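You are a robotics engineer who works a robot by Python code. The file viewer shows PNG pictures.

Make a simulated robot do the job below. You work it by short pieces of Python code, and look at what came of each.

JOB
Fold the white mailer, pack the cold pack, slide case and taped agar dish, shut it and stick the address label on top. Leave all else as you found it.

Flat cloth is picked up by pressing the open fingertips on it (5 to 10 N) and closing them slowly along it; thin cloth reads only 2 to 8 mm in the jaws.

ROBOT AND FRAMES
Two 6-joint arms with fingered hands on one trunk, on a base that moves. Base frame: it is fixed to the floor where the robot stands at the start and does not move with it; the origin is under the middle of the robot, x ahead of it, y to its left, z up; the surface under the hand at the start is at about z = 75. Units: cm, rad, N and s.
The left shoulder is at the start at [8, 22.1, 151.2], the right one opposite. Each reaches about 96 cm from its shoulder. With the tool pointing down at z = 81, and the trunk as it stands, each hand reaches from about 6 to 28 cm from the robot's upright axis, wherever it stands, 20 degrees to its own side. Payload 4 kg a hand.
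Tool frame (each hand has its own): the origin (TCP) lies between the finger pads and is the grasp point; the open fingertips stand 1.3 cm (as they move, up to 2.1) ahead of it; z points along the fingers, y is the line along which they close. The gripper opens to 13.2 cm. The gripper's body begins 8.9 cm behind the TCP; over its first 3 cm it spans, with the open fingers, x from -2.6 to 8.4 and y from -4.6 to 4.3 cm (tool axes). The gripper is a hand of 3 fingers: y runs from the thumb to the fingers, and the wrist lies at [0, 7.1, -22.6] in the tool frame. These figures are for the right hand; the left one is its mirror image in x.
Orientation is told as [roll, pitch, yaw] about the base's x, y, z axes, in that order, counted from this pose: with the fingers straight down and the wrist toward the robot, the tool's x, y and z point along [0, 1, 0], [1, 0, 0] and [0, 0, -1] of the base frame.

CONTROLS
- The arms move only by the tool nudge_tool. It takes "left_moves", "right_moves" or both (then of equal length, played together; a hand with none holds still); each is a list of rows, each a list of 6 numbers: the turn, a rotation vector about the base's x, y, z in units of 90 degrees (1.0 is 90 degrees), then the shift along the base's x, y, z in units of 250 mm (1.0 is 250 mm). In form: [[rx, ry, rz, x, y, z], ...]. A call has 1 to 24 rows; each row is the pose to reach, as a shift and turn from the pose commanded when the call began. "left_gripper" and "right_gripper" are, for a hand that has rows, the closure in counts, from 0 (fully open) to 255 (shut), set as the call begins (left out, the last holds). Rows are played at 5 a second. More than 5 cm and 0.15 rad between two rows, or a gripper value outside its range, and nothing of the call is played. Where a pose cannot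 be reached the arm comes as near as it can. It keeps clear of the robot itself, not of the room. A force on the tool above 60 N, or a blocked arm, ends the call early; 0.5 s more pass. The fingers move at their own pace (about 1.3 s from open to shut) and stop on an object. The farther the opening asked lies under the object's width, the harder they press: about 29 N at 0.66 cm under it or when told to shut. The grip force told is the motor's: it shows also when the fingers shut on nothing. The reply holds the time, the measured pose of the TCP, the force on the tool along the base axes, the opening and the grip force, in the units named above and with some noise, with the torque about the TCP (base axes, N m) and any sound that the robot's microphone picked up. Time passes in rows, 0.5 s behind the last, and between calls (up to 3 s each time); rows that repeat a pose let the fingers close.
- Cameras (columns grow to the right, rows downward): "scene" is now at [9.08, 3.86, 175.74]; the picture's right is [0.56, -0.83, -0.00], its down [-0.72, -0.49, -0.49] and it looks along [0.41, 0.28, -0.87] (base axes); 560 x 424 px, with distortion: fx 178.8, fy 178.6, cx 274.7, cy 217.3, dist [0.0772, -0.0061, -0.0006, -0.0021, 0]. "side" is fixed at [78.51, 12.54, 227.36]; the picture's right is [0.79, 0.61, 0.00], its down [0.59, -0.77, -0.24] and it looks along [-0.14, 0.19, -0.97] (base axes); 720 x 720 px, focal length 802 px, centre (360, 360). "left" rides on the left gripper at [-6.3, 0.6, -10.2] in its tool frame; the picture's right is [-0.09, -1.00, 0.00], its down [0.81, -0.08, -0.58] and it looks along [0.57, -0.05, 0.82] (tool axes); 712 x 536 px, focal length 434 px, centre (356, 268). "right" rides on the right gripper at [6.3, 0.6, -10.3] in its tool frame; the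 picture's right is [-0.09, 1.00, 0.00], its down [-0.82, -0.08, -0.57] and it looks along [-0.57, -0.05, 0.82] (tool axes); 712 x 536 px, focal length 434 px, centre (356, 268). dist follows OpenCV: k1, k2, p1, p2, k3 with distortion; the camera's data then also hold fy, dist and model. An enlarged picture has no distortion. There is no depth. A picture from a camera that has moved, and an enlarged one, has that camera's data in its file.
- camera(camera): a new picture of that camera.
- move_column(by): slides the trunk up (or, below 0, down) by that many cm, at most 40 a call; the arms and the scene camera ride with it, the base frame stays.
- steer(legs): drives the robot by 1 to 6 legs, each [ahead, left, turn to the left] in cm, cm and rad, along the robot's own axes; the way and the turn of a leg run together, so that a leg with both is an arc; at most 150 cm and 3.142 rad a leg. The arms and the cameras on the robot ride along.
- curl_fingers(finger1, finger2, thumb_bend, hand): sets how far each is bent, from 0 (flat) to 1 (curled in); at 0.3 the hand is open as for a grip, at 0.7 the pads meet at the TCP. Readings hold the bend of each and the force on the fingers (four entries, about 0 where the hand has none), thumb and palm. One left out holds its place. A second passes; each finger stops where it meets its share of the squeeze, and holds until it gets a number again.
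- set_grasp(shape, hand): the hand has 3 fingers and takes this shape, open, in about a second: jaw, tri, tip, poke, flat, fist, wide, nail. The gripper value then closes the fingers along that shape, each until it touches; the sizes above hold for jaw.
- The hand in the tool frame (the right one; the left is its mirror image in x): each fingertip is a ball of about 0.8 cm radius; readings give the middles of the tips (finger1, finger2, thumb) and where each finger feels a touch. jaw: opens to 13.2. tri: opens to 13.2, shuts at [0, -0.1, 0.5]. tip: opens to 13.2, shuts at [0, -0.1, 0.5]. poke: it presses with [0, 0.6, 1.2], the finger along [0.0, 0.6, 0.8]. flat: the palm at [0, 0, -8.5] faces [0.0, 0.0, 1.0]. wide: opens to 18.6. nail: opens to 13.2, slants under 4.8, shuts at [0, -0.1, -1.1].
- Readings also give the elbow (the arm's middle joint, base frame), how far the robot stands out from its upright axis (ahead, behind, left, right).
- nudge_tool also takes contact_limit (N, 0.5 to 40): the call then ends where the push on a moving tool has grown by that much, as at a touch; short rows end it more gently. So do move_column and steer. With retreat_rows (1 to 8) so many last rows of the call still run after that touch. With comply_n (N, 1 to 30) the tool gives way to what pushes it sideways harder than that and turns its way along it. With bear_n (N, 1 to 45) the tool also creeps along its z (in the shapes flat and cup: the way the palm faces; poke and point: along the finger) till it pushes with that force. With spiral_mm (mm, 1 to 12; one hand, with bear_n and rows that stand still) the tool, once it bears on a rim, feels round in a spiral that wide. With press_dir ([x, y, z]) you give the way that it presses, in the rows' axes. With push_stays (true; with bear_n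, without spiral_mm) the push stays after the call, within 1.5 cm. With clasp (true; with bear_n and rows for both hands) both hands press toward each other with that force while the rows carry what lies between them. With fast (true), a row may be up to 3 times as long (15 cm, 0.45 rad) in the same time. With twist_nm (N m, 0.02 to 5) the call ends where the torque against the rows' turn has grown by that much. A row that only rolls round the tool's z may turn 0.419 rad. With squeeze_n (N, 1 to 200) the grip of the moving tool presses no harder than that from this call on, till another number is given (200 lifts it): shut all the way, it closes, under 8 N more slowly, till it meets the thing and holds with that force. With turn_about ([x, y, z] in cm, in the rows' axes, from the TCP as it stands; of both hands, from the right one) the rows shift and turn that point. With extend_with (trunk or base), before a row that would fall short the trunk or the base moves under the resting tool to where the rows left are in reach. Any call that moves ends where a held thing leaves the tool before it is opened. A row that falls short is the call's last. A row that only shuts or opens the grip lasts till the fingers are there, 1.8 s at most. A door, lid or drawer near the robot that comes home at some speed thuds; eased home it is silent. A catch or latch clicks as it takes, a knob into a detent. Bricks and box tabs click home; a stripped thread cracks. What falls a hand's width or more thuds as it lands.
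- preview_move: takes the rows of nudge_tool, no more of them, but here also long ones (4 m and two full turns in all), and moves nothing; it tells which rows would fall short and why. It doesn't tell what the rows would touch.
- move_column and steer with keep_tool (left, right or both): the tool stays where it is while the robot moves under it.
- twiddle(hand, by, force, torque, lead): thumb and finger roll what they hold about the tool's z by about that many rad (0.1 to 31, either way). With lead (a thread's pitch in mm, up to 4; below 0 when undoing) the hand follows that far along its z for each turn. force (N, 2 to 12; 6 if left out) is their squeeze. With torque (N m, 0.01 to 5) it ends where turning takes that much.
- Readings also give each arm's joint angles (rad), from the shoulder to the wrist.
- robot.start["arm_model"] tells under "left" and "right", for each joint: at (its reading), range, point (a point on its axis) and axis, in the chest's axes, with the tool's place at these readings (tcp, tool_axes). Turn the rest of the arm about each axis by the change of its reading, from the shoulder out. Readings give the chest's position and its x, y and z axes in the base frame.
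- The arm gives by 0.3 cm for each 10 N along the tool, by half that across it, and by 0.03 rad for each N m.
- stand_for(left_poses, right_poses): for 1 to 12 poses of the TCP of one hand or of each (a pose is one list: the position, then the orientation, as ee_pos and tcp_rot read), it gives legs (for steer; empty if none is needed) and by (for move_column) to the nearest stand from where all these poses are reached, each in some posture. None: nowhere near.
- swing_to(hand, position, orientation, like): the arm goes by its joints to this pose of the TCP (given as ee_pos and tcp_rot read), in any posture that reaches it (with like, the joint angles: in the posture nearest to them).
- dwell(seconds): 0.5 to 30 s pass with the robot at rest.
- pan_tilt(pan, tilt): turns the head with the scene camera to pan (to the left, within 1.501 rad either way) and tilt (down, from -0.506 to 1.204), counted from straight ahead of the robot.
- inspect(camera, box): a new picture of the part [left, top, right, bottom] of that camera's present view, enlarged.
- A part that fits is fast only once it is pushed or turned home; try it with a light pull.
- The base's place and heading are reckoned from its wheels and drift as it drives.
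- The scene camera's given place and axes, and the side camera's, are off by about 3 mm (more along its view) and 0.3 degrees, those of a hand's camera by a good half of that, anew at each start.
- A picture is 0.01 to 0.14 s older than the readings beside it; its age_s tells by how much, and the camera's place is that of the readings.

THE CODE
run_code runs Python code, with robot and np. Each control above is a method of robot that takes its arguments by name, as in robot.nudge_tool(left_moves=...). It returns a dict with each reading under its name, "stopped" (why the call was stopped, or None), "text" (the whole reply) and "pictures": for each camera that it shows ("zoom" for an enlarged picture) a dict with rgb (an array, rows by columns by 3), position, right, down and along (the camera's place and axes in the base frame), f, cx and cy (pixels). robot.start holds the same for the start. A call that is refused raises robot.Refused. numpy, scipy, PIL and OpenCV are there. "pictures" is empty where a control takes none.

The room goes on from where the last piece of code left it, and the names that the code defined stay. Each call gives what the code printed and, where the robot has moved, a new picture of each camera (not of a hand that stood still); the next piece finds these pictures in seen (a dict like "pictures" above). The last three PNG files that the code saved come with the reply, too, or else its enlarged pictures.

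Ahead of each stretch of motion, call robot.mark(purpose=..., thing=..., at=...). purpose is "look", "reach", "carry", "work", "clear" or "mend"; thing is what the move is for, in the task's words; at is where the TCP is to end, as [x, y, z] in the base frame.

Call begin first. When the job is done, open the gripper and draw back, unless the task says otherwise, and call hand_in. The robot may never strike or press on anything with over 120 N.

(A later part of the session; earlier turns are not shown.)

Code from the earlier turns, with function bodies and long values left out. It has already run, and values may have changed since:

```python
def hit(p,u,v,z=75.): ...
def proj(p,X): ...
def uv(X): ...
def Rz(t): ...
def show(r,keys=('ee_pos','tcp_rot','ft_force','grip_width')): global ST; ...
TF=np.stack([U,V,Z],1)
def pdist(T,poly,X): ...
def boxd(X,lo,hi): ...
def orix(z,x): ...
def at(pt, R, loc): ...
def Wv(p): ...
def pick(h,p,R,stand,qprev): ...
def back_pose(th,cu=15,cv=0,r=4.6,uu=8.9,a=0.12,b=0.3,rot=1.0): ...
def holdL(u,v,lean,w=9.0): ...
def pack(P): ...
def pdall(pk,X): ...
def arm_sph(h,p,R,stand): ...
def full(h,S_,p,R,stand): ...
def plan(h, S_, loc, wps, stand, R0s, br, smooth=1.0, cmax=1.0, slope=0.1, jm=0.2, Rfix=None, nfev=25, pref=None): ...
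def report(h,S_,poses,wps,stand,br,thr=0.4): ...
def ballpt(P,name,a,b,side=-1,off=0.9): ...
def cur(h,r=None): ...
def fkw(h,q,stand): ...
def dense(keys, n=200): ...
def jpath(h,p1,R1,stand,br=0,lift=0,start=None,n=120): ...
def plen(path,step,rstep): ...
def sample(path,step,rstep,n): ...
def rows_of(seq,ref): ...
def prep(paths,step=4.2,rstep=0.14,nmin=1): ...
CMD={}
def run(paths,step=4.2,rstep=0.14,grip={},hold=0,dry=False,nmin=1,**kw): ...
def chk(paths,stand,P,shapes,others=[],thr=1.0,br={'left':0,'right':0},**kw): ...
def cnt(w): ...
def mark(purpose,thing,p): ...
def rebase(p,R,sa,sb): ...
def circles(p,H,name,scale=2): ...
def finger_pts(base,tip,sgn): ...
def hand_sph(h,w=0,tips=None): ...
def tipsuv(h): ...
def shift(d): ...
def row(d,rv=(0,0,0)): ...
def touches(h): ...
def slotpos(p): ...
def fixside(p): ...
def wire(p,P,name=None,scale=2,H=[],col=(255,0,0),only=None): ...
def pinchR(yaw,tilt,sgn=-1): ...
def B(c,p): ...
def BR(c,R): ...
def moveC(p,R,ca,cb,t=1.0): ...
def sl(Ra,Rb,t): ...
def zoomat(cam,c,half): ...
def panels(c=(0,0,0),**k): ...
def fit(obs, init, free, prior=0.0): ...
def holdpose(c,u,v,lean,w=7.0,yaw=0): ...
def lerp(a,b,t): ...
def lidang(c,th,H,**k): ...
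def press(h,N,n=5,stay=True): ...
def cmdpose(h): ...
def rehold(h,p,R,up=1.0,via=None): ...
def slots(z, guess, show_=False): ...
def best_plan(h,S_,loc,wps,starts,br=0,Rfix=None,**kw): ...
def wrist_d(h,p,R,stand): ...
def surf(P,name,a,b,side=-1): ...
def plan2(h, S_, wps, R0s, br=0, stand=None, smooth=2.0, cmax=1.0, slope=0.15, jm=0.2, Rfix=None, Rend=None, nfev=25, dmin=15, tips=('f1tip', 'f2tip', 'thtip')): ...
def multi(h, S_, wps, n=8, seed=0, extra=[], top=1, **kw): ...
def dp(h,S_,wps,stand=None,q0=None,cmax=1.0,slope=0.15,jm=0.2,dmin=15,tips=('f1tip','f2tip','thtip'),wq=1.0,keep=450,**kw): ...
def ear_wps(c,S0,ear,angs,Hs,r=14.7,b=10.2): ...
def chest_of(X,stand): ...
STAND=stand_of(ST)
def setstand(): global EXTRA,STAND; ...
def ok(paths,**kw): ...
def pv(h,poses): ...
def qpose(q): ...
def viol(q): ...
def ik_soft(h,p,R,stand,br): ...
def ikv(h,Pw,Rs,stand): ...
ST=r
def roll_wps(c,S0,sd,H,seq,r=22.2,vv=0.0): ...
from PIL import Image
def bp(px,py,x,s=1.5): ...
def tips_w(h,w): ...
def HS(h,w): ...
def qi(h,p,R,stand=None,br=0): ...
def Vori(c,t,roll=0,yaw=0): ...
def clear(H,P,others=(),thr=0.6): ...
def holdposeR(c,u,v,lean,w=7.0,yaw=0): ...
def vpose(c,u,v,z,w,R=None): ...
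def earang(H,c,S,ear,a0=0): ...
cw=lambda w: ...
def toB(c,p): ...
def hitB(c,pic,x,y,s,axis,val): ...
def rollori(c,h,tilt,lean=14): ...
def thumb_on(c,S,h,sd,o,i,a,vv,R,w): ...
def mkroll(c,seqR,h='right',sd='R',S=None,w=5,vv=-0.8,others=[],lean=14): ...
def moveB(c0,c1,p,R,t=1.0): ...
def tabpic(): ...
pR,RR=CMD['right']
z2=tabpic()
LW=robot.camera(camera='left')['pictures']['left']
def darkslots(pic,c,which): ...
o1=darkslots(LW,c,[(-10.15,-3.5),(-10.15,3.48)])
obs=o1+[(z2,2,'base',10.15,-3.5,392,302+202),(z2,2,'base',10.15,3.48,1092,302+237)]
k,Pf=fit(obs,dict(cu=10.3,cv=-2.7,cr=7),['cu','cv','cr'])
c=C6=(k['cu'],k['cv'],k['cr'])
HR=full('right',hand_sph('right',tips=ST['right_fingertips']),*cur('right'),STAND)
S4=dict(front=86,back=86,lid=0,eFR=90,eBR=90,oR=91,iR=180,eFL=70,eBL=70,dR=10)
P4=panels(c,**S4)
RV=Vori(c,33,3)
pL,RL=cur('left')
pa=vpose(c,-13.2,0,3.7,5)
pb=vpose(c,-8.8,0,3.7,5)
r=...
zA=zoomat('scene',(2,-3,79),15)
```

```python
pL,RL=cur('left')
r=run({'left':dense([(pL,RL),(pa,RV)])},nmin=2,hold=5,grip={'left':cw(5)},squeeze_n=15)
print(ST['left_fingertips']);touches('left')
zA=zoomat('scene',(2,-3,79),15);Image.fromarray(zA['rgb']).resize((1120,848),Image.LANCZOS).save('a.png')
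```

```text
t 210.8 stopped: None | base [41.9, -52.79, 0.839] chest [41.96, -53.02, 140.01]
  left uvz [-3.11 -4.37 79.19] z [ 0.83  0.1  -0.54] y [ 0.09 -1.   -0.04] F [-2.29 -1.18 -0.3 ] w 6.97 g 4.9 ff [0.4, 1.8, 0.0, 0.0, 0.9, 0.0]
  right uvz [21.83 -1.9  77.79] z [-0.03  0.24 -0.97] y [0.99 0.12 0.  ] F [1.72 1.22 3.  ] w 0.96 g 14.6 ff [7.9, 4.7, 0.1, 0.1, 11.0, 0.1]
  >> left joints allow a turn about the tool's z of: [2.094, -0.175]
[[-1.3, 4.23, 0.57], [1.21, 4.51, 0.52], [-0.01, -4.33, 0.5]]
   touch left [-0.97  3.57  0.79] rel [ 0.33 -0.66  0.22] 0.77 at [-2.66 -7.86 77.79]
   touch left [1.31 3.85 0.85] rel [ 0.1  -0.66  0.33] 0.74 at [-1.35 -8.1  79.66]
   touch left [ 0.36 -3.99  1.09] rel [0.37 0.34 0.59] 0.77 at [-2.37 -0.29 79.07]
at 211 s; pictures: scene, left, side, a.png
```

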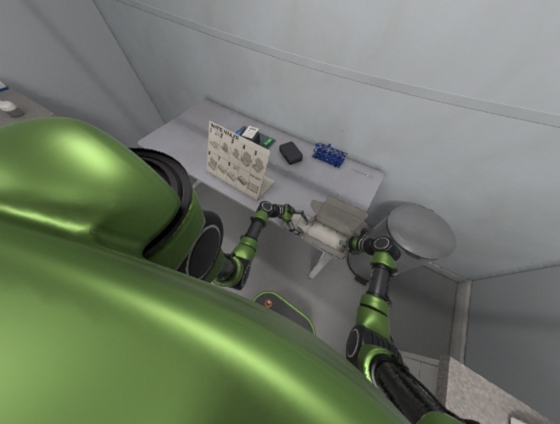

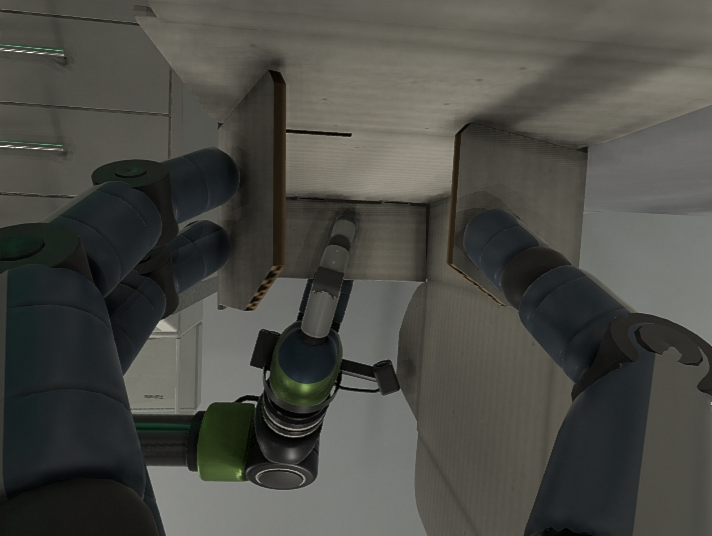

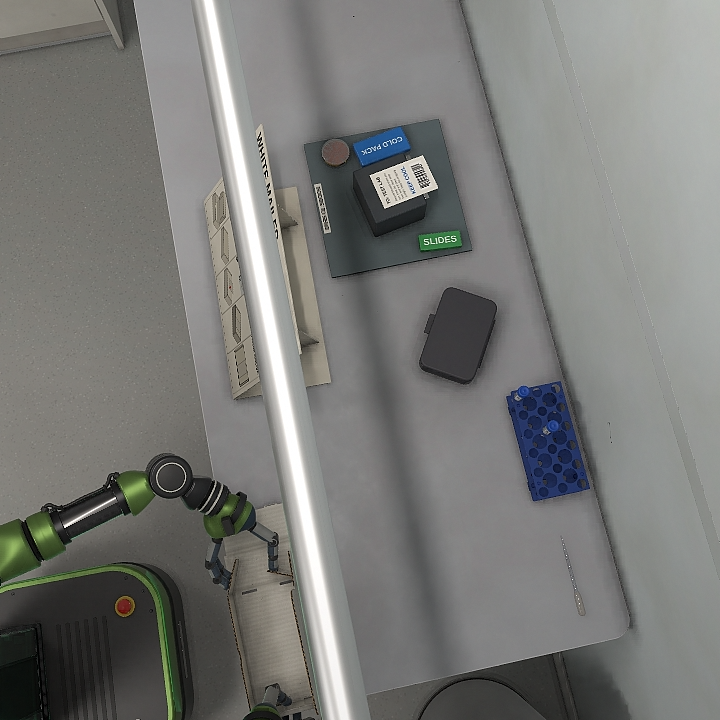

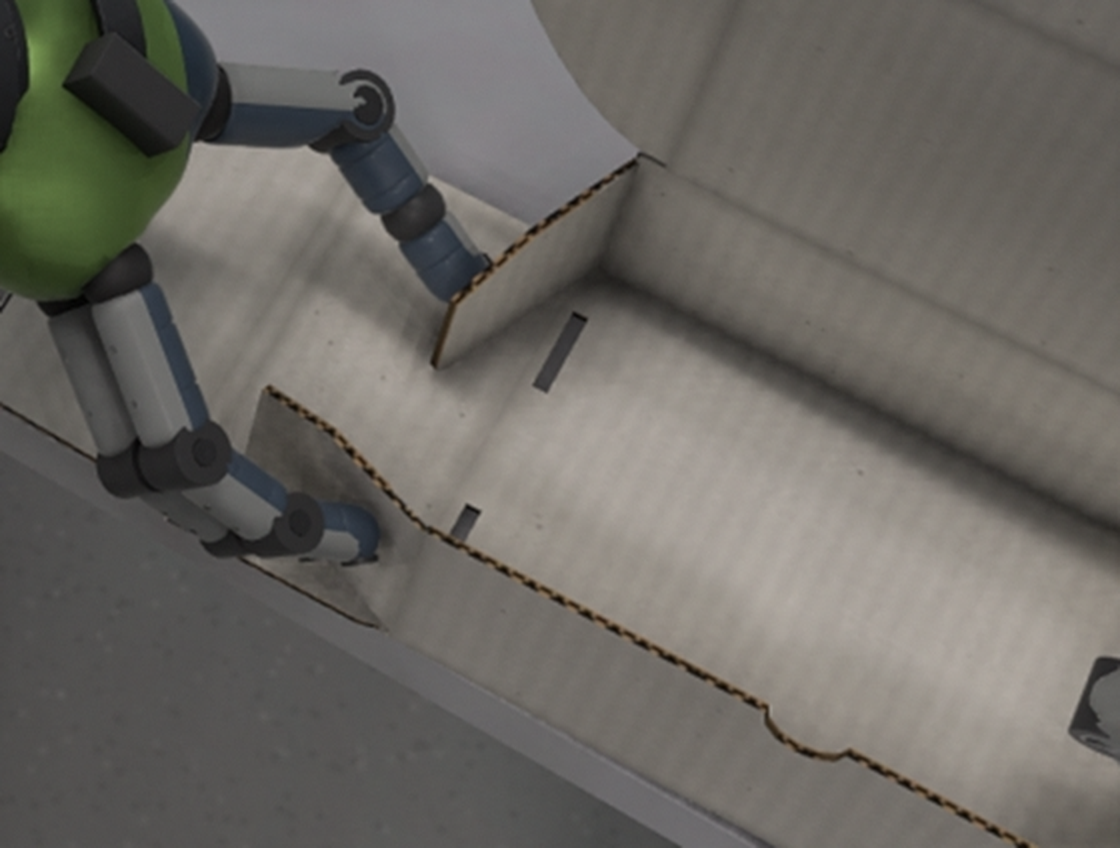

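```python
LW=robot.camera(camera='left')['pictures']['left'];RW=robot.camera(camera='right')['pictures']['right']
zA=zoomat('scene',(6,-2,79),20);Image.fromarray(zA['rgb']).resize((1120,848),Image.LANCZOS).save('a.png')
Image.fromarray(LW['rgb']).resize((1068,804),Image.LANCZOS).save('b.png')
Image.fromarray(RW['rgb']).save('c.png')
```

```text
at 212 s; pictures: a.png, b.png, c.png
```

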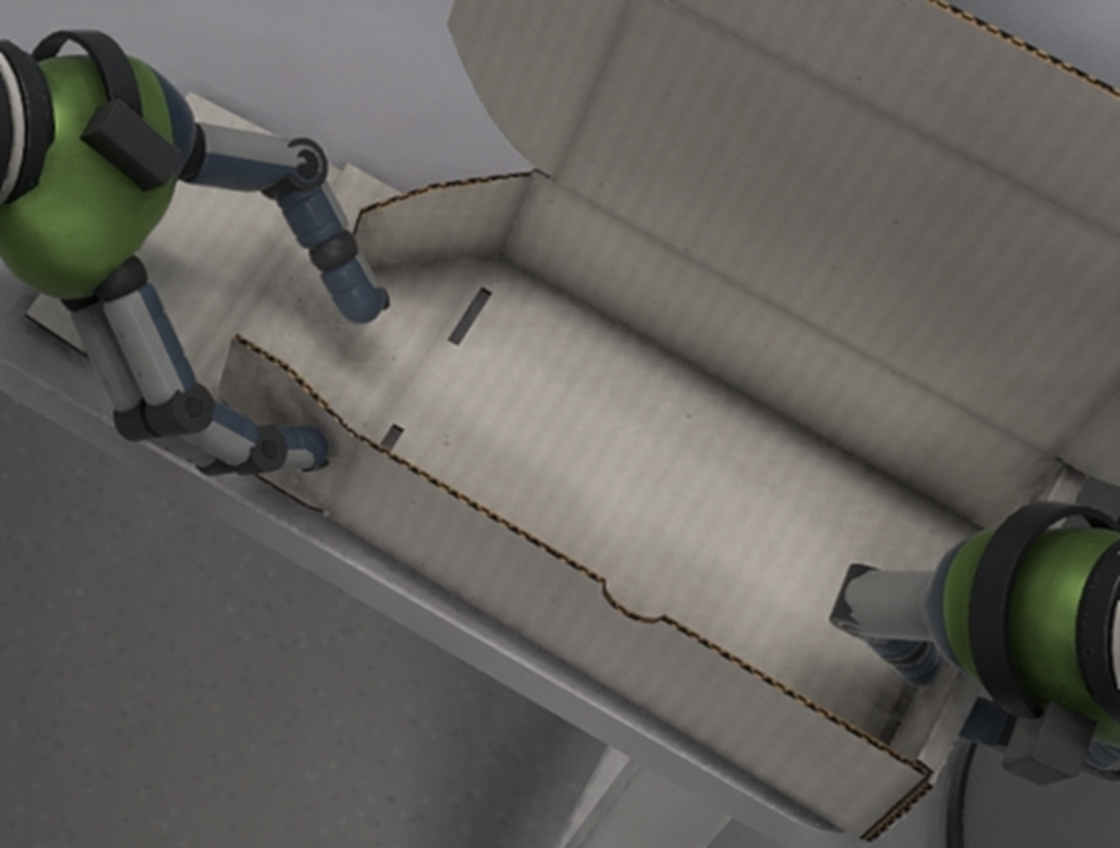

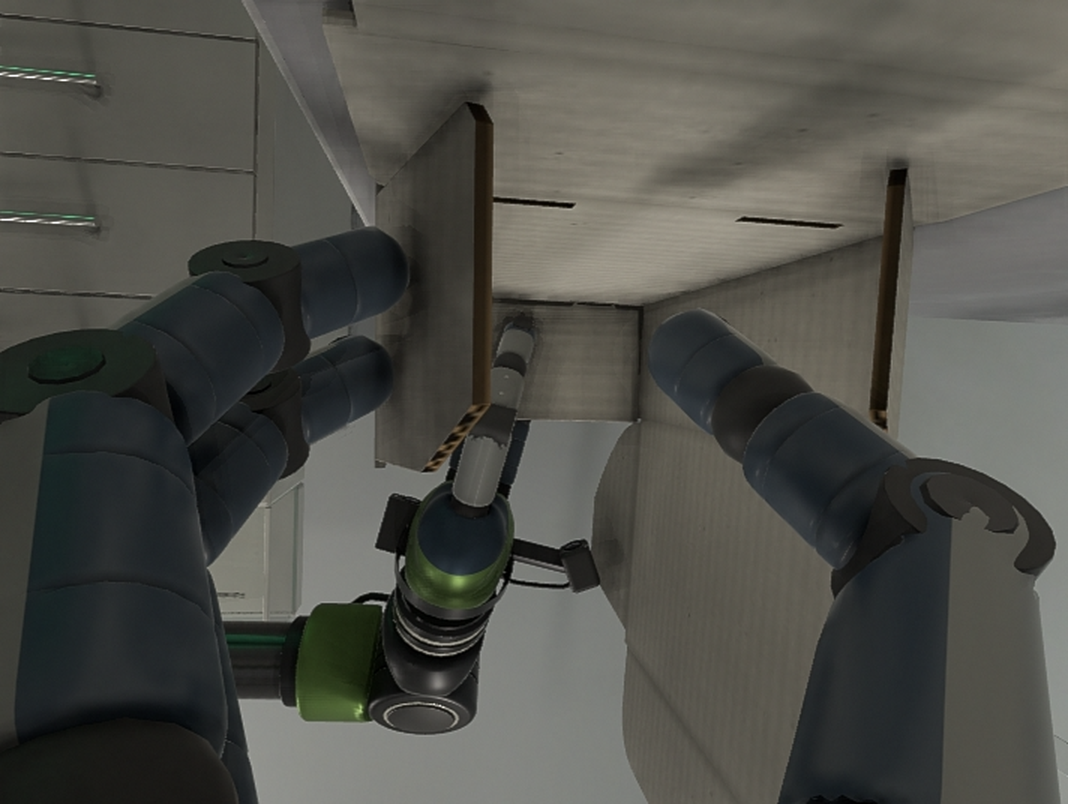

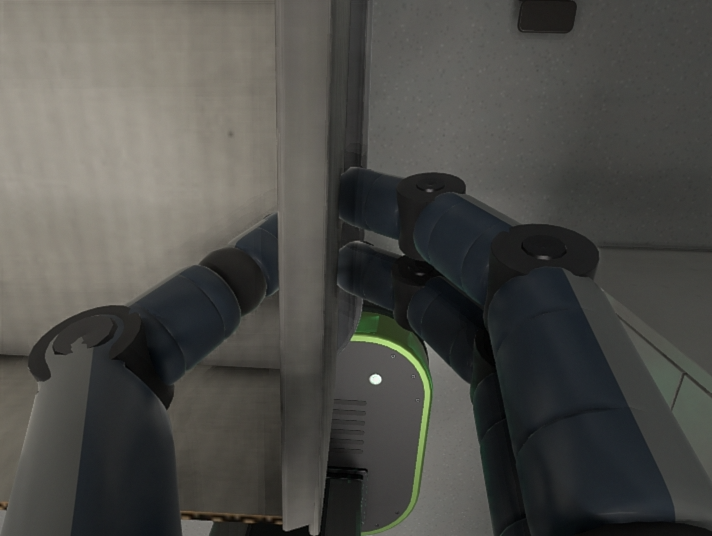

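```python
r=robot.dwell(seconds=0.5);show(r)
obs=[(zA,2,'base',-10.15,3.48,470,316),(LW,1.5,'base',-10.15,3.48,789,222),(LW,1.5,'base',10.05,6.5,643,305),(zA,2,'front',10.5,-12.95,926,770),(zA,2,'back',-10.5,12.95,536,172),(zA,2,'eFL',-16.7,-11.2,238,338),(zA,2,'eBL',-16.7,11.2,360,213),(zA,2,'oL',-17.4,6.8,347,164),(zA,2,'iL',-24.4,6.1,190,93),(zA,2,'iL',-24.4,-6.1,27,315)]
k,Pf=fit(obs,dict(cu=10.3,cv=-1.5,cr=-1,front=90,back=90,eFL=28,eBL=42,oR=90,iR=180,eFR=90,eBR=90),['cu','cv','cr','eFL','eBL','front','back']);c=C6=(k['cu'],k['cv'],k['cr'])
print('R tips',np.array([toB(c,t) for t in tipsuv('right')]));print('L tips',np.array([toB(c,t) for t in tipsuv('left')]))
for n,xy,v_ in (('strip inner corner',(284,529),-6.4),('outer top',(315,533),-6.8)): print(n,hitB(c,RW,*xy,1,1,v_))
for n,xy in (('strip inner edge',(279,300)),('strip outer edge',(331,300)),('in2',(276,50)),('out2',(330,50))): print(n,hitB(c,RW,*xy,1,2,6.65))
```

```text
t 212.3 stopped: None | base [41.9, -52.79, 0.839] chest [41.97, -53.01, 140.02]
  left uvz [-3.07 -4.36 79.18] z [ 0.83  0.1  -0.54] y [ 0.09 -1.   -0.04] F [-0.15 -1.05  0.3 ] w 5.12 g 0.1 ff [0.0, 1.0, 0.1, 0.1, 0.0, 0.0]
  right uvz [21.82 -1.88 77.78] z [-0.03  0.24 -0.97] y [ 0.99  0.12 -0.  ] F [0.27 1.68 4.4 ] w 1.01 g 14.4 ff [9.4, 3.9, 0.0, 0.0, 12.5, 0.0]
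{'cu': 10.51, 'cv': -1.23, 'cr': -0.94, 'front': 89.86, 'back': 91.53, 'eFL': 18.95, 'eBL': 40.19, 'oR': 90.0, 'iR': 180.0, 'eFR': 90.0, 'eBR': 90.0} res [0.08 0.11 0.16 0.02 0.08 0.01 0.07 0.08 0.07 0.09]
R tips [[11.46  0.83  2.35]
 [11.49 -1.59  1.78]
 [ 9.36 -0.67  2.15]]
L tips [[-13.43  -6.57   2.59]
 [-12.08  -6.64   4.56]
 [-13.6    0.06   3.83]]
strip inner corner [10.14 -6.4   6.52]
outer top [10.85 -6.8   6.28]
strip inner edge [10.15 -0.36  6.65]
strip outer edge [11.11 -0.31  6.65]
in2 [10.18  3.78  6.65]
out2 [10.99  3.81  6.65]
at 212 s; pictures: scene, left, side
```

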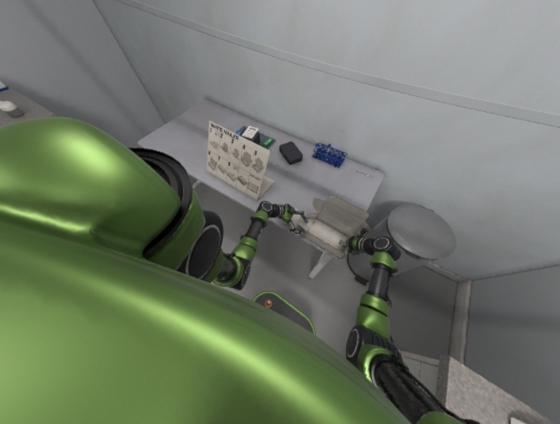

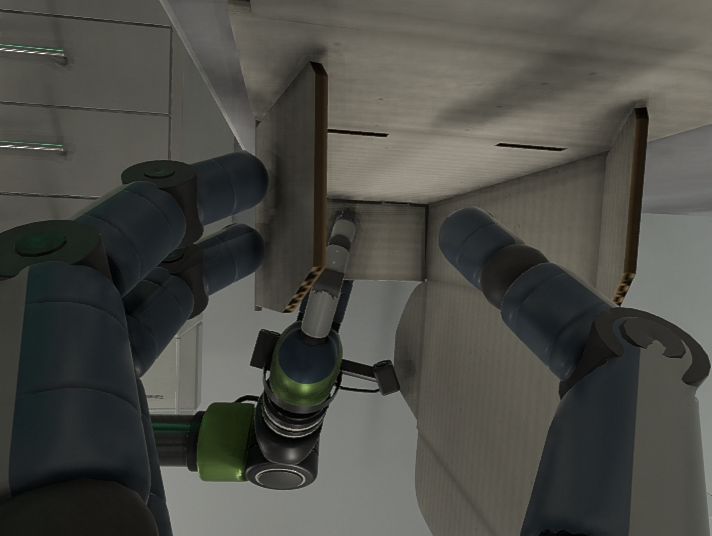

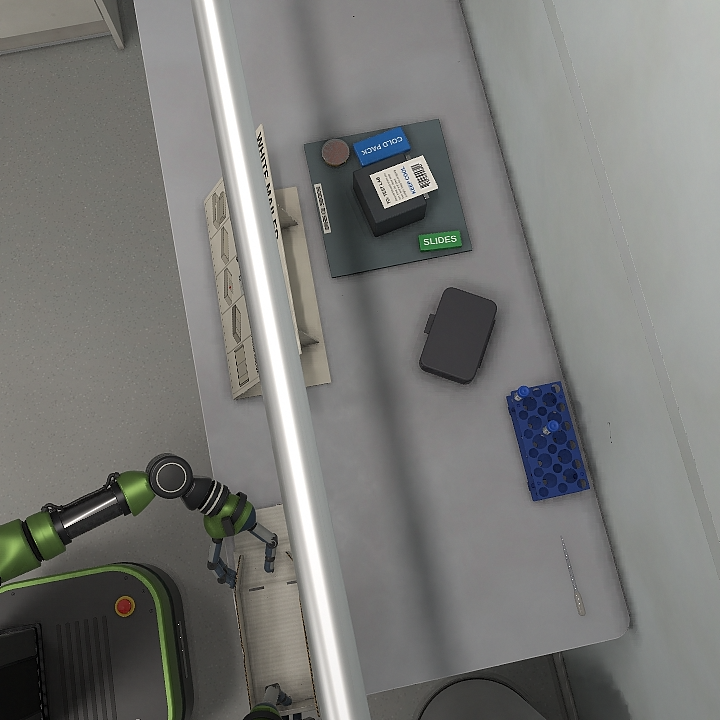

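```python
ce=(10.4,-2.3,5.0)
HR=full('right',hand_sph('right',tips=ST['right_fingertips']),*cur('right'),STAND)
S4=dict(front=90,back=90,lid=0,eFR=90,eBR=90,oR=90,iR=180,eFL=20,eBL=40,dR=10);P4=panels(ce,**S4)
RP=Vori(ce,20,5,0);pH=at(B(ce,(8.3,-5.6,75.25+8.3)),RP,tips_w('left',8.5)[0])
pL,RL=cur('left');pu=pL+[0.3,-0.9,5.3]
k2=[(pu,RL),(np.array([2.5,-4.8,85.6]),sl(RL,RP,0.2)),(np.array([11.0,-3.8,85.8]),sl(RL,RP,0.75)),(pH,RP)]
path2=dense(k2)
chk({'left':path2},STAND,P4,{'left':HS('left',8.5)},others=[HR],thr=0.9,step=1.0);print(pH,qi('left',pH,RP))
print(ok({'left':dense([(pL,RL)]+k2)}))
```

```text
n 24 margin {'left': 0.04} maxdq {'left': 0.03} {'l:th-lid': (0.0, 22), 'l:f2-other': (-0.6, 23), 'l:f2tip-other': (-0.7, 23), 'l:f1tip-other': (0.6, 22), 'l:f1-other': (0.6, 23)}
[18.83 -2.19 85.22] q [-0.19  0.07  1.29  1.5  -0.54  2.8 ] m 0.20 D 62 wd 39
True
at 212 s; pictures: scene, side
```

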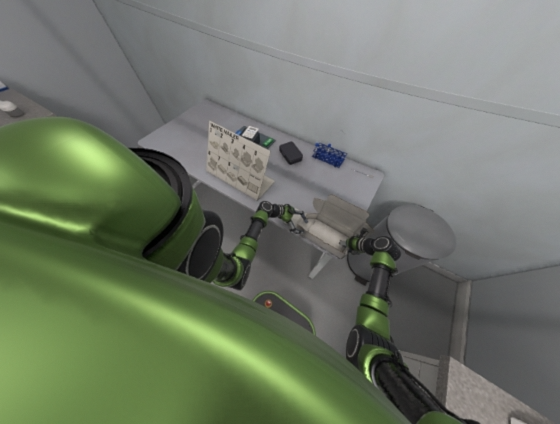

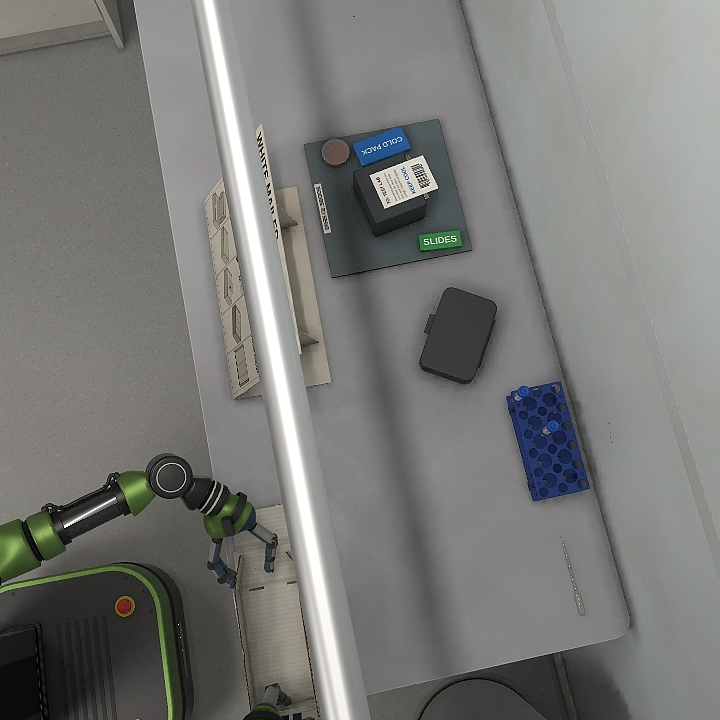

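```python
pH=at(B(ce,(6.0,-5.6,75.25+8.3)),RP,tips_w('left',7.5)[0])
k2=[(pu,sl(RL,RP,0.15)),(np.array([2.5,-5.0,85.8]),sl(RL,RP,0.6)),(np.array([10.0,-4.0,85.8]),sl(RL,RP,0.95)),(pH,RP)]
full_=dense([(pL,RL)]+k2)
chk({'left':dense(k2)},STAND,P4,{'left':HS('left',7.5)},others=[HR],thr=0.9,step=1.0)
mark('reach','white mailer: top of the right wall',pH)
r=run({'left':dense([(pL,RL),(pL+[0,-0.6,2.5],RL),k2[0]])},step=3.0)
if not r['stopped']:
    r=run({'left':dense(k2)},step=4.0,grip={'left':cw(7.5)})
RW=robot.camera(camera='right')['pictures']['right'];LW=robot.camera(camera='left')['pictures']['left']
zA=zoomat('scene',(12,-2,80),20);Image.fromarray(zA['rgb']).resize((1120,848),Image.LANCZOS).save('a.png')
Image.fromarray(RW['rgb']).resize((1068,804),Image.LANCZOS).save('b.png')
```

```text
n 21 margin {'left': 0.12} maxdq {'left': 0.03} {'l:th-lid': (0.6, 19), 'l:f2tip-other': (0.2, 20), 'l:f1tip-other': (0.8, 20), 'l:f2-other': (0.7, 20)}
t 213.0 stopped: stopped in row 1 (left hand): the held thing left the tool; the commanded pose is now the measured one | base [41.9, -52.79, 0.839] chest [41.98, -53.0, 140.01]
  left uvz [-3.06 -4.3  79.18] z [ 0.83  0.1  -0.54] y [ 0.09 -1.   -0.04] F [-1.07 -1.98  1.3 ] w 5.11 g 0.0 ff [0.1, 1.0, 0.1, 0.0, 0.0, 0.0]
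  right uvz [21.85 -1.89 77.8 ] z [-0.03  0.24 -0.97] y [0.99 0.12 0.  ] F [0.8  0.29 0.8 ] w 1.01 g 13.9 ff [8.9, 3.5, 0.1, 0.0, 12.0, 0.1]
  >> left joints allow a turn about the tool's z of: [1.92, -0.175]
  >> stopped in row 1 (left hand): the held thing left the tool; the commanded pose is now the measured one
at 213 s; pictures: scene, side, a.png, b.png
```

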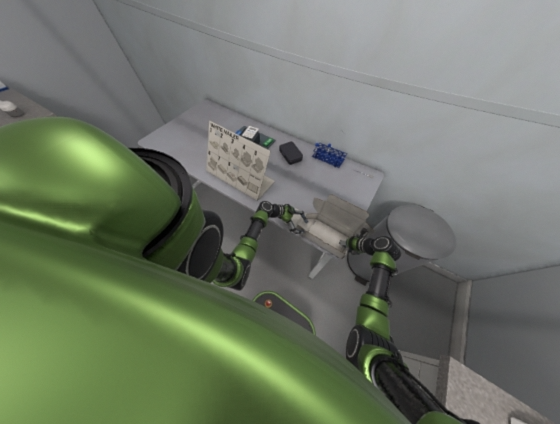

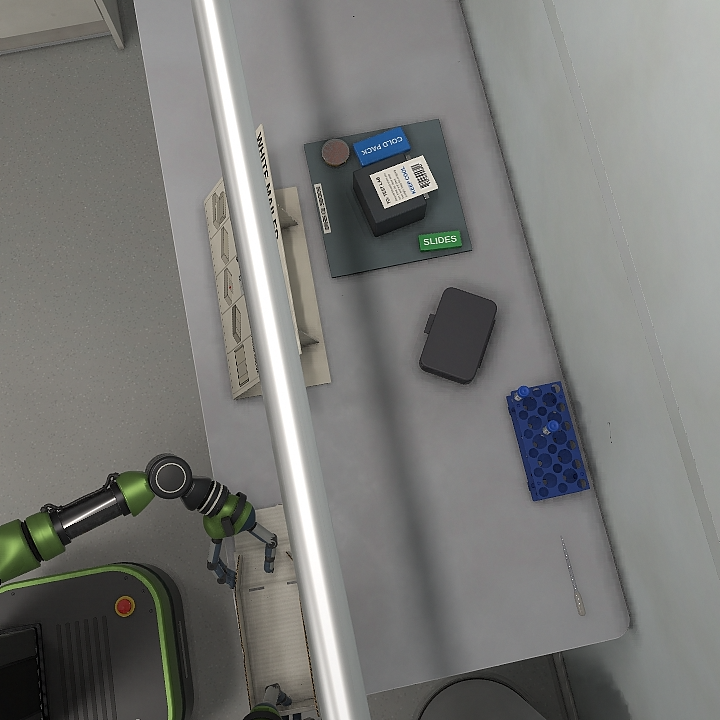

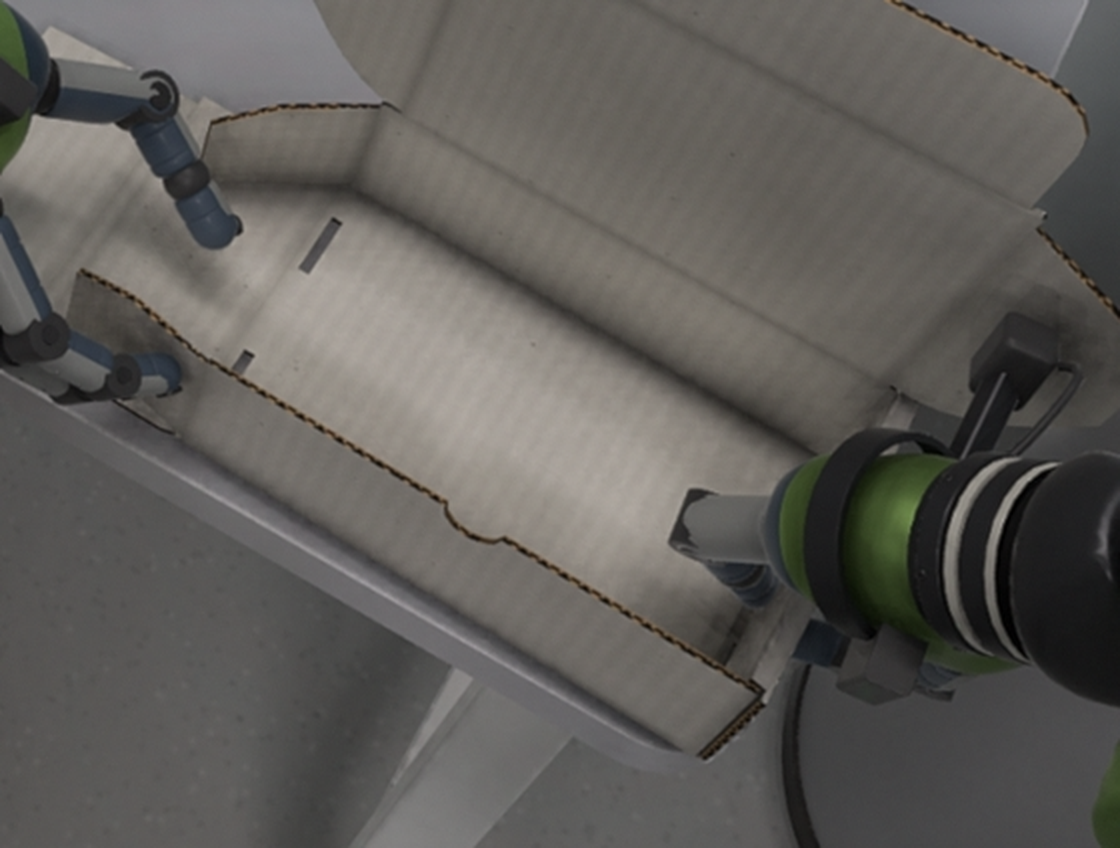

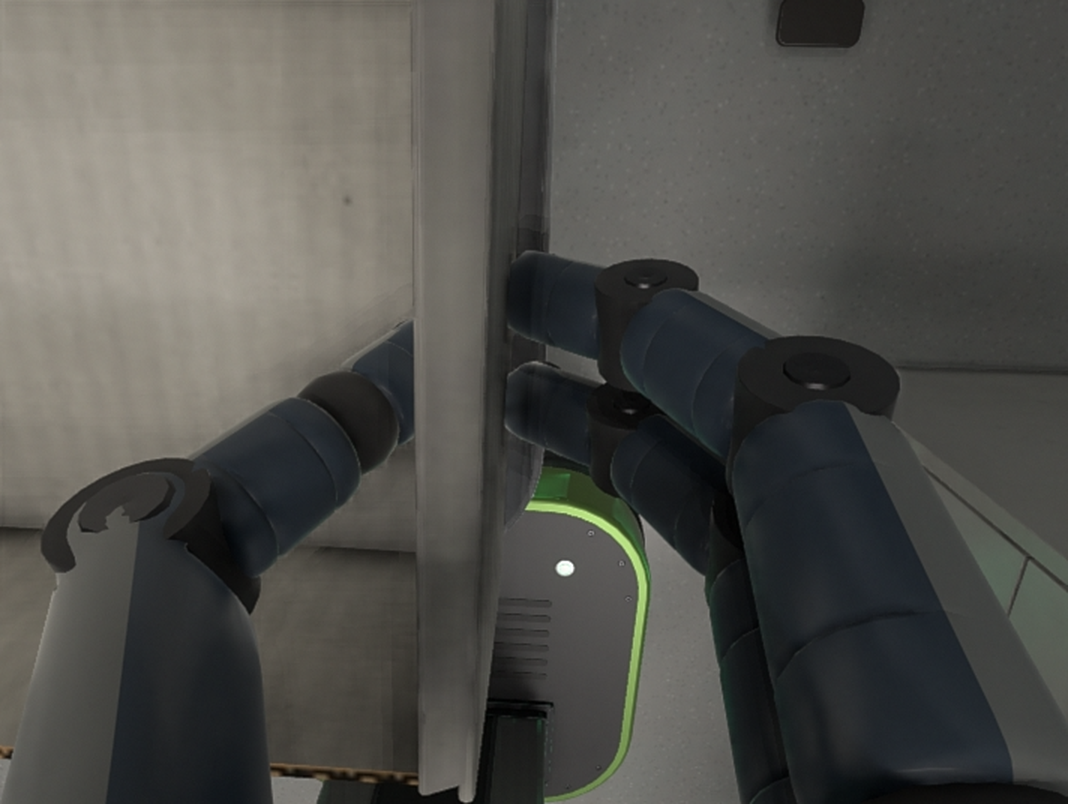

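```python
pL,RL=cur('left')
r=run({'left':dense([(pL,RL),(pL+[0,-0.6,2.5],RL)]+k2)},step=3.8,grip={'left':cw(7.5)})
RW=robot.camera(camera='right')['pictures']['right'];LW=robot.camera(camera='left')['pictures']['left']
zA=zoomat('scene',(12,-2,80),20);Image.fromarray(zA['rgb']).resize((1120,848),Image.LANCZOS).save('a.png')
Image.fromarray(RW['rgb']).resize((1068,804),Image.LANCZOS).save('b.png');print(ST['left_fingertips'])
```

```text
t 215.1 stopped: None | base [41.9, -52.79, 0.839] chest [41.97, -53.0, 140.05]
  left uvz [16.38 -2.99 85.31] z [ 0.94  0.08 -0.34] y [ 0.05 -0.99 -0.08] F [ 0.17 -0.51  0.6 ] w 7.4 g 0.2 ff [0.0, 0.0, 0.0, 0.0, 0.0, 0.0]
  right uvz [21.88 -1.89 77.81] z [-0.03  0.24 -0.97] y [ 0.99  0.12 -0.  ] F [0.01 0.14 1.  ] w 1.01 g 14.4 ff [6.0, 4.8, 0.1, 0.0, 10.8, 0.1]
  >> left joints allow a turn about the tool's z of: [5.934, 0.0]
[[-1.15, 4.48, 0.52], [1.16, 4.57, 0.51], [-0.06, -4.58, 0.35]]
at 215 s; pictures: scene, left, side, a.png, b.png
```

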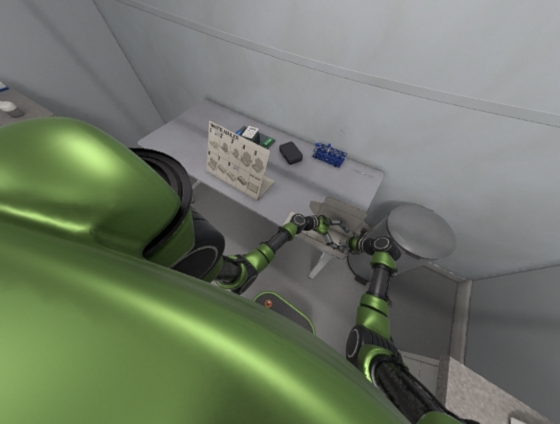

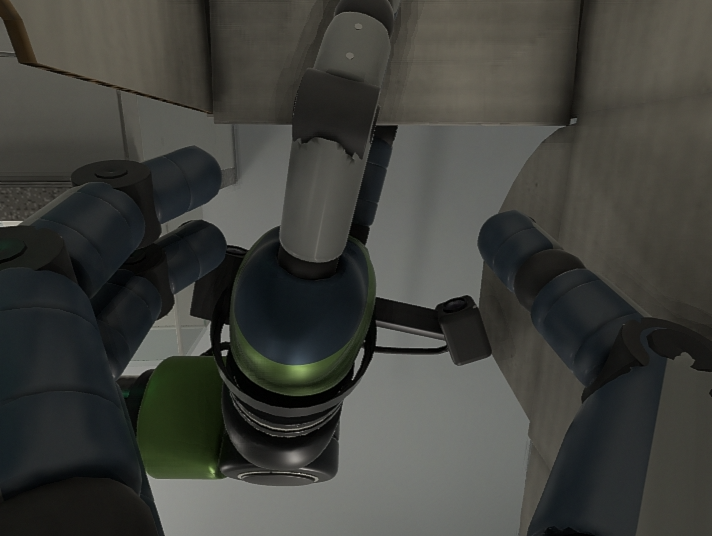

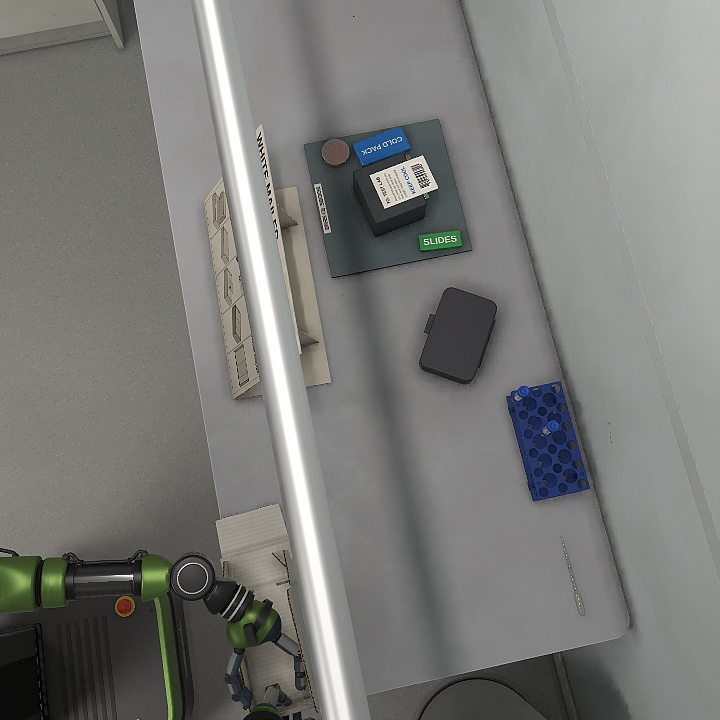

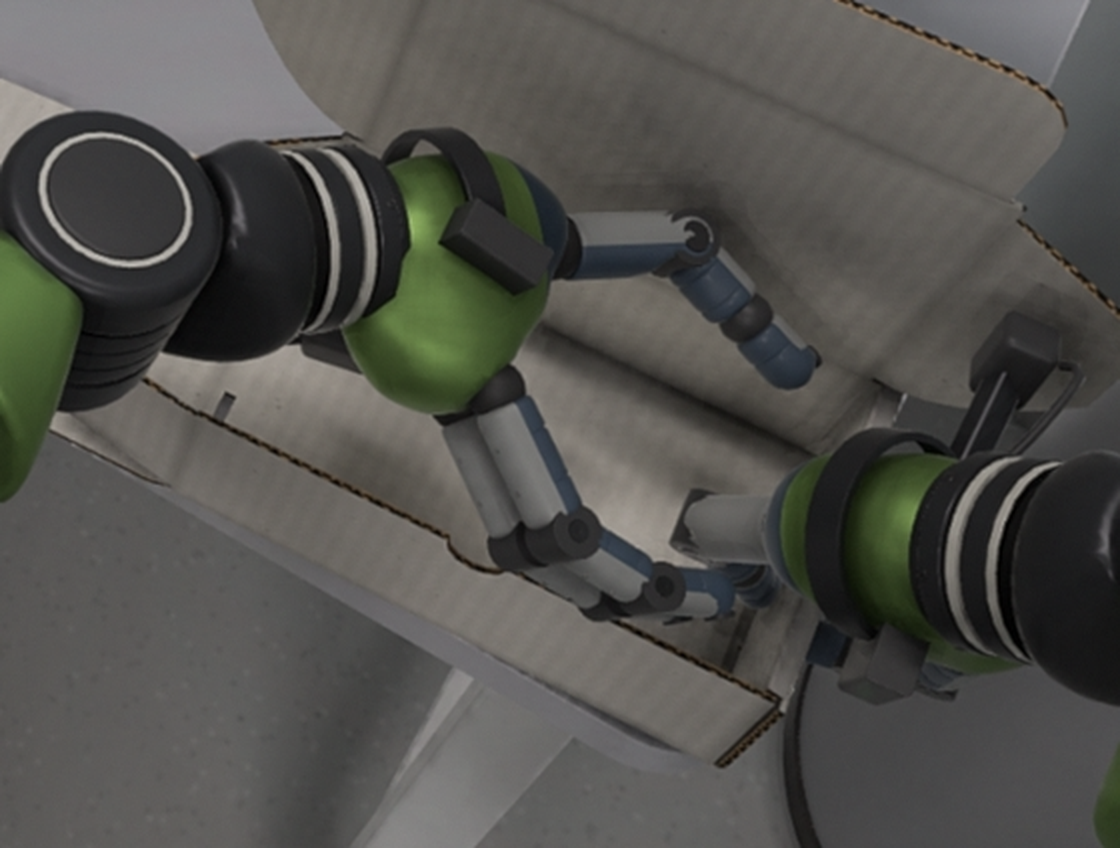

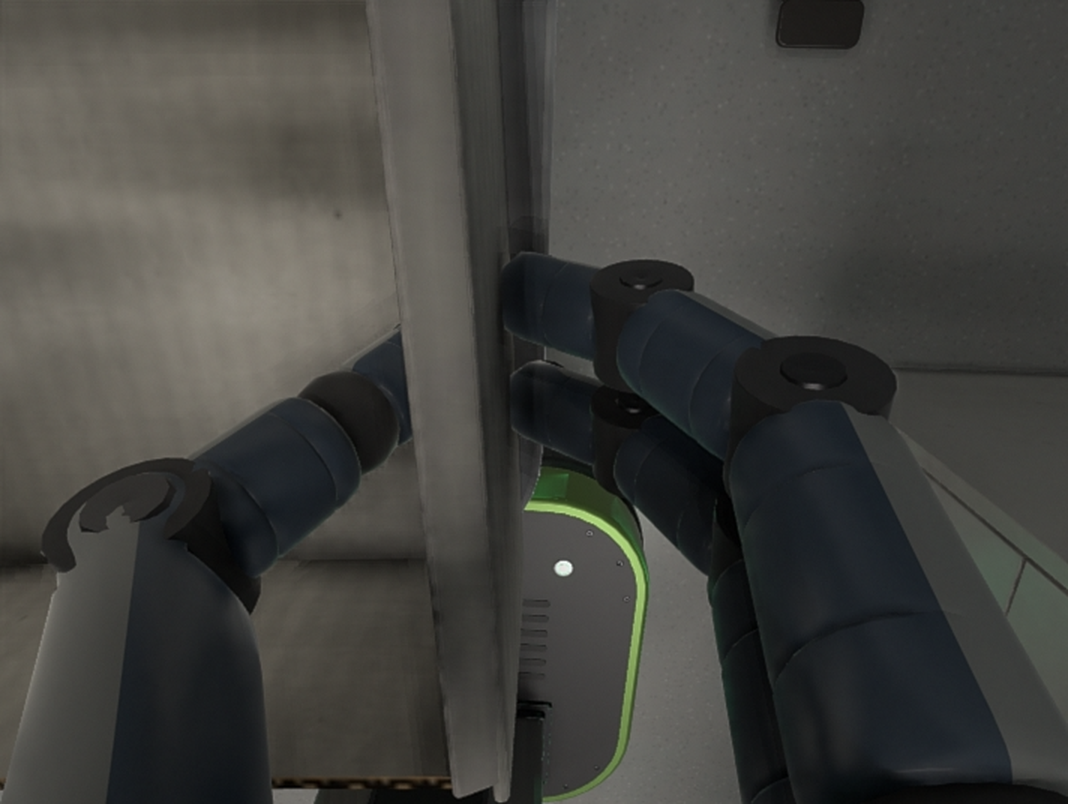

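```python
e=[uv(hit(RW,x/1.5,y/1.5,75.25+6.65)) for x,y in ((371,5),(410,420),(448,770),(450,5),(480,420),(499,770))]
print(np.array(e))
d=e[0]-e[2];yaw=np.degrees(np.arctan2(d[1],d[0]))-90;print(yaw)
fc=uv(hit(RW,456/1.5,797/1.5,75.25+6.6));print('front corner',fc)
cc=fc[:2]-Rz(np.radians(yaw))[:2,:2]@[10.1,-6.4];c=(cc[0],cc[1],yaw);print(c)
P4=panels(c,**S4);HR=full('right',hand_sph('right',tips=ST['right_fingertips']),*cur('right'),STAND)
SLn=hand_sph('left',tips=ST['left_fingertips']);f1=np.array(ST['left_fingertips'][0])
for z_ in (7.9,7.3):
    p=at(B(c,(10.35,-5.5,75.25+z_)),RP,f1);print(p,qi('left',p,RP),clear(full('left',SLn,p,RP,STAND),P4,[HR],0.8))
print(np.array([toB(c,t) for t in tipsuv('left')]))
```

```text
[[20.24  3.05 81.9 ]
 [20.45 -1.29 81.9 ]
 [20.8  -7.05 81.9 ]
 [21.01  3.07 81.9 ]
 [21.29 -1.26 81.9 ]
 [21.57 -7.01 81.9 ]]
3.154756572953687
front corner [20.9  -7.68 81.85]
(np.float64(10.467156273248444), np.float64(-1.8469497698484592), np.float64(3.154756572953687))
[20.76 -2.42 84.77] q [-0.24  0.08  1.27  1.54 -0.5   2.77] m 0.23 D 62 wd 40 {'th-lid': 0.7, 'f1tip-oR': 0.5, 'f1tip-sR': 0.5, 'f1tip-iR': 0.5, 'f1-other': 0.8, 'f2-other': -0.7, 'f2tip-other': -0.4}
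[20.76 -2.42 84.17] q [-0.24  0.09  1.24  1.57 -0.5   2.73] m 0.27 D 63 wd 40 {'f1-front': 0.6, 'f1tip-front': 0.6, 'th-lid': 0.7, 'f1-eFR': 0.8, 'f1tip-eFR': 0.2, 'f1-oR': 0.8, 'f1tip-oR': 0.0, 'f1-sR': 0.3, 'f1tip-sR': -0.2, 'f1-iR': 0.3, 'f1tip-iR': -0.1, 'f2-other': -0.2, 'f2tip-other': 0.1}
[[ 5.92 -5.82  8.43]
 [ 6.71 -6.1  10.58]
 [ 6.15  3.11 10.27]]
at 215 s; pictures: none, as the robot has not moved
```

```python
pa=at(B(c,(9.0,-5.75,75.25+7.85)),RP,f1);pb=at(B(c,(10.4,-5.7,75.25+7.7)),RP,f1);pc_=pb+[0,0,-1.2]
mark('work','white mailer: press the right wall top down',pb+[0,0,-0.4])
r=run({'left':dense([CMD['left'],(pa,RP),(pb,RP)])},step=1.5,contact_limit=10)
touches('left');print(np.array([toB(c,t) for t in tipsuv('left')]))
if not r['stopped']:
    r=run({'left':dense([CMD['left'],(pc_,RP)])},step=0.35,contact_limit=22)
    touches('left');print(np.array([toB(c,t) for t in tipsuv('left')]));print(r['text'][-200:])
RW=robot.camera(camera='right')['pictures']['right'];Image.fromarray(RW['rgb']).resize((1068,804),Image.LANCZOS).save('b.png')
```

```text
t 217.3 stopped: None | base [41.9, -52.79, 0.839] chest [42.0, -53.0, 140.05]
  left uvz [20.88 -2.66 84.45] z [ 0.94  0.08 -0.34] y [ 0.06 -0.99 -0.09] F [-0.26  0.3   0.1 ] w 7.4 g 0.0 ff [0.1, 0.0, 0.0, 0.0, 0.0, 0.0]
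  right uvz [21.88 -1.88 77.81] z [-0.03  0.24 -0.97] y [ 0.99  0.12 -0.  ] F [-0.88  0.56 -0.4 ] w 1.01 g 14.2 ff [6.0, 4.7, 0.0, 0.0, 10.9, 0.1]
  >> left joints allow a turn about the tool's z of: [1.92, 0.0]
[[10.45 -5.74  7.56]
 [11.24 -6.02  9.71]
 [10.66  3.19  9.42]]
t 218.6 stopped: None | base [41.9, -52.79, 0.839] chest [41.87, -53.13, 139.97]
  left uvz [20.86 -2.62 84.1 ] z [ 0.94  0.08 -0.33] y [ 0.06 -1.   -0.07] F [-1.33 -1.67 19.5 ] w 7.45 g 0.2 ff [18.1, 0.0, 0.1, 0.0, 0.0, 0.0]
  right uvz [21.89 -1.9  77.79] z [-0.03  0.24 -0.97] y [0.99 0.12 0.  ] F [-0.42  2.02 -0.2 ] w 1.01 g 14.0 ff [6.3, 4.7, 0.1, 0.0, 10.6, 0.0]
  >> left joints allow a turn about the tool's z of: [1.571, 0.0]
   touch left [-1.58  4.75  0.51] rel [-0.36  0.15  0.05] 0.39 at [21.08 -7.24 82.13]
[[10.37 -5.84  7.25]
 [11.21 -5.96  9.47]
 [10.63  3.24  8.98]]
]
stands out: [62.5, 29.0, 30.8, 30.0]
chest position: [41.87, -53.13, 139.97]
chest axes: [[0.6664, 0.7456, -0.0008], [-0.7456, 0.6664, -0.0001], [0.0004, 0.0007, 1.0]]
head pan, tilt: [0.595, 1.054]
at 219 s; pictures: scene, left, side, b.png
```

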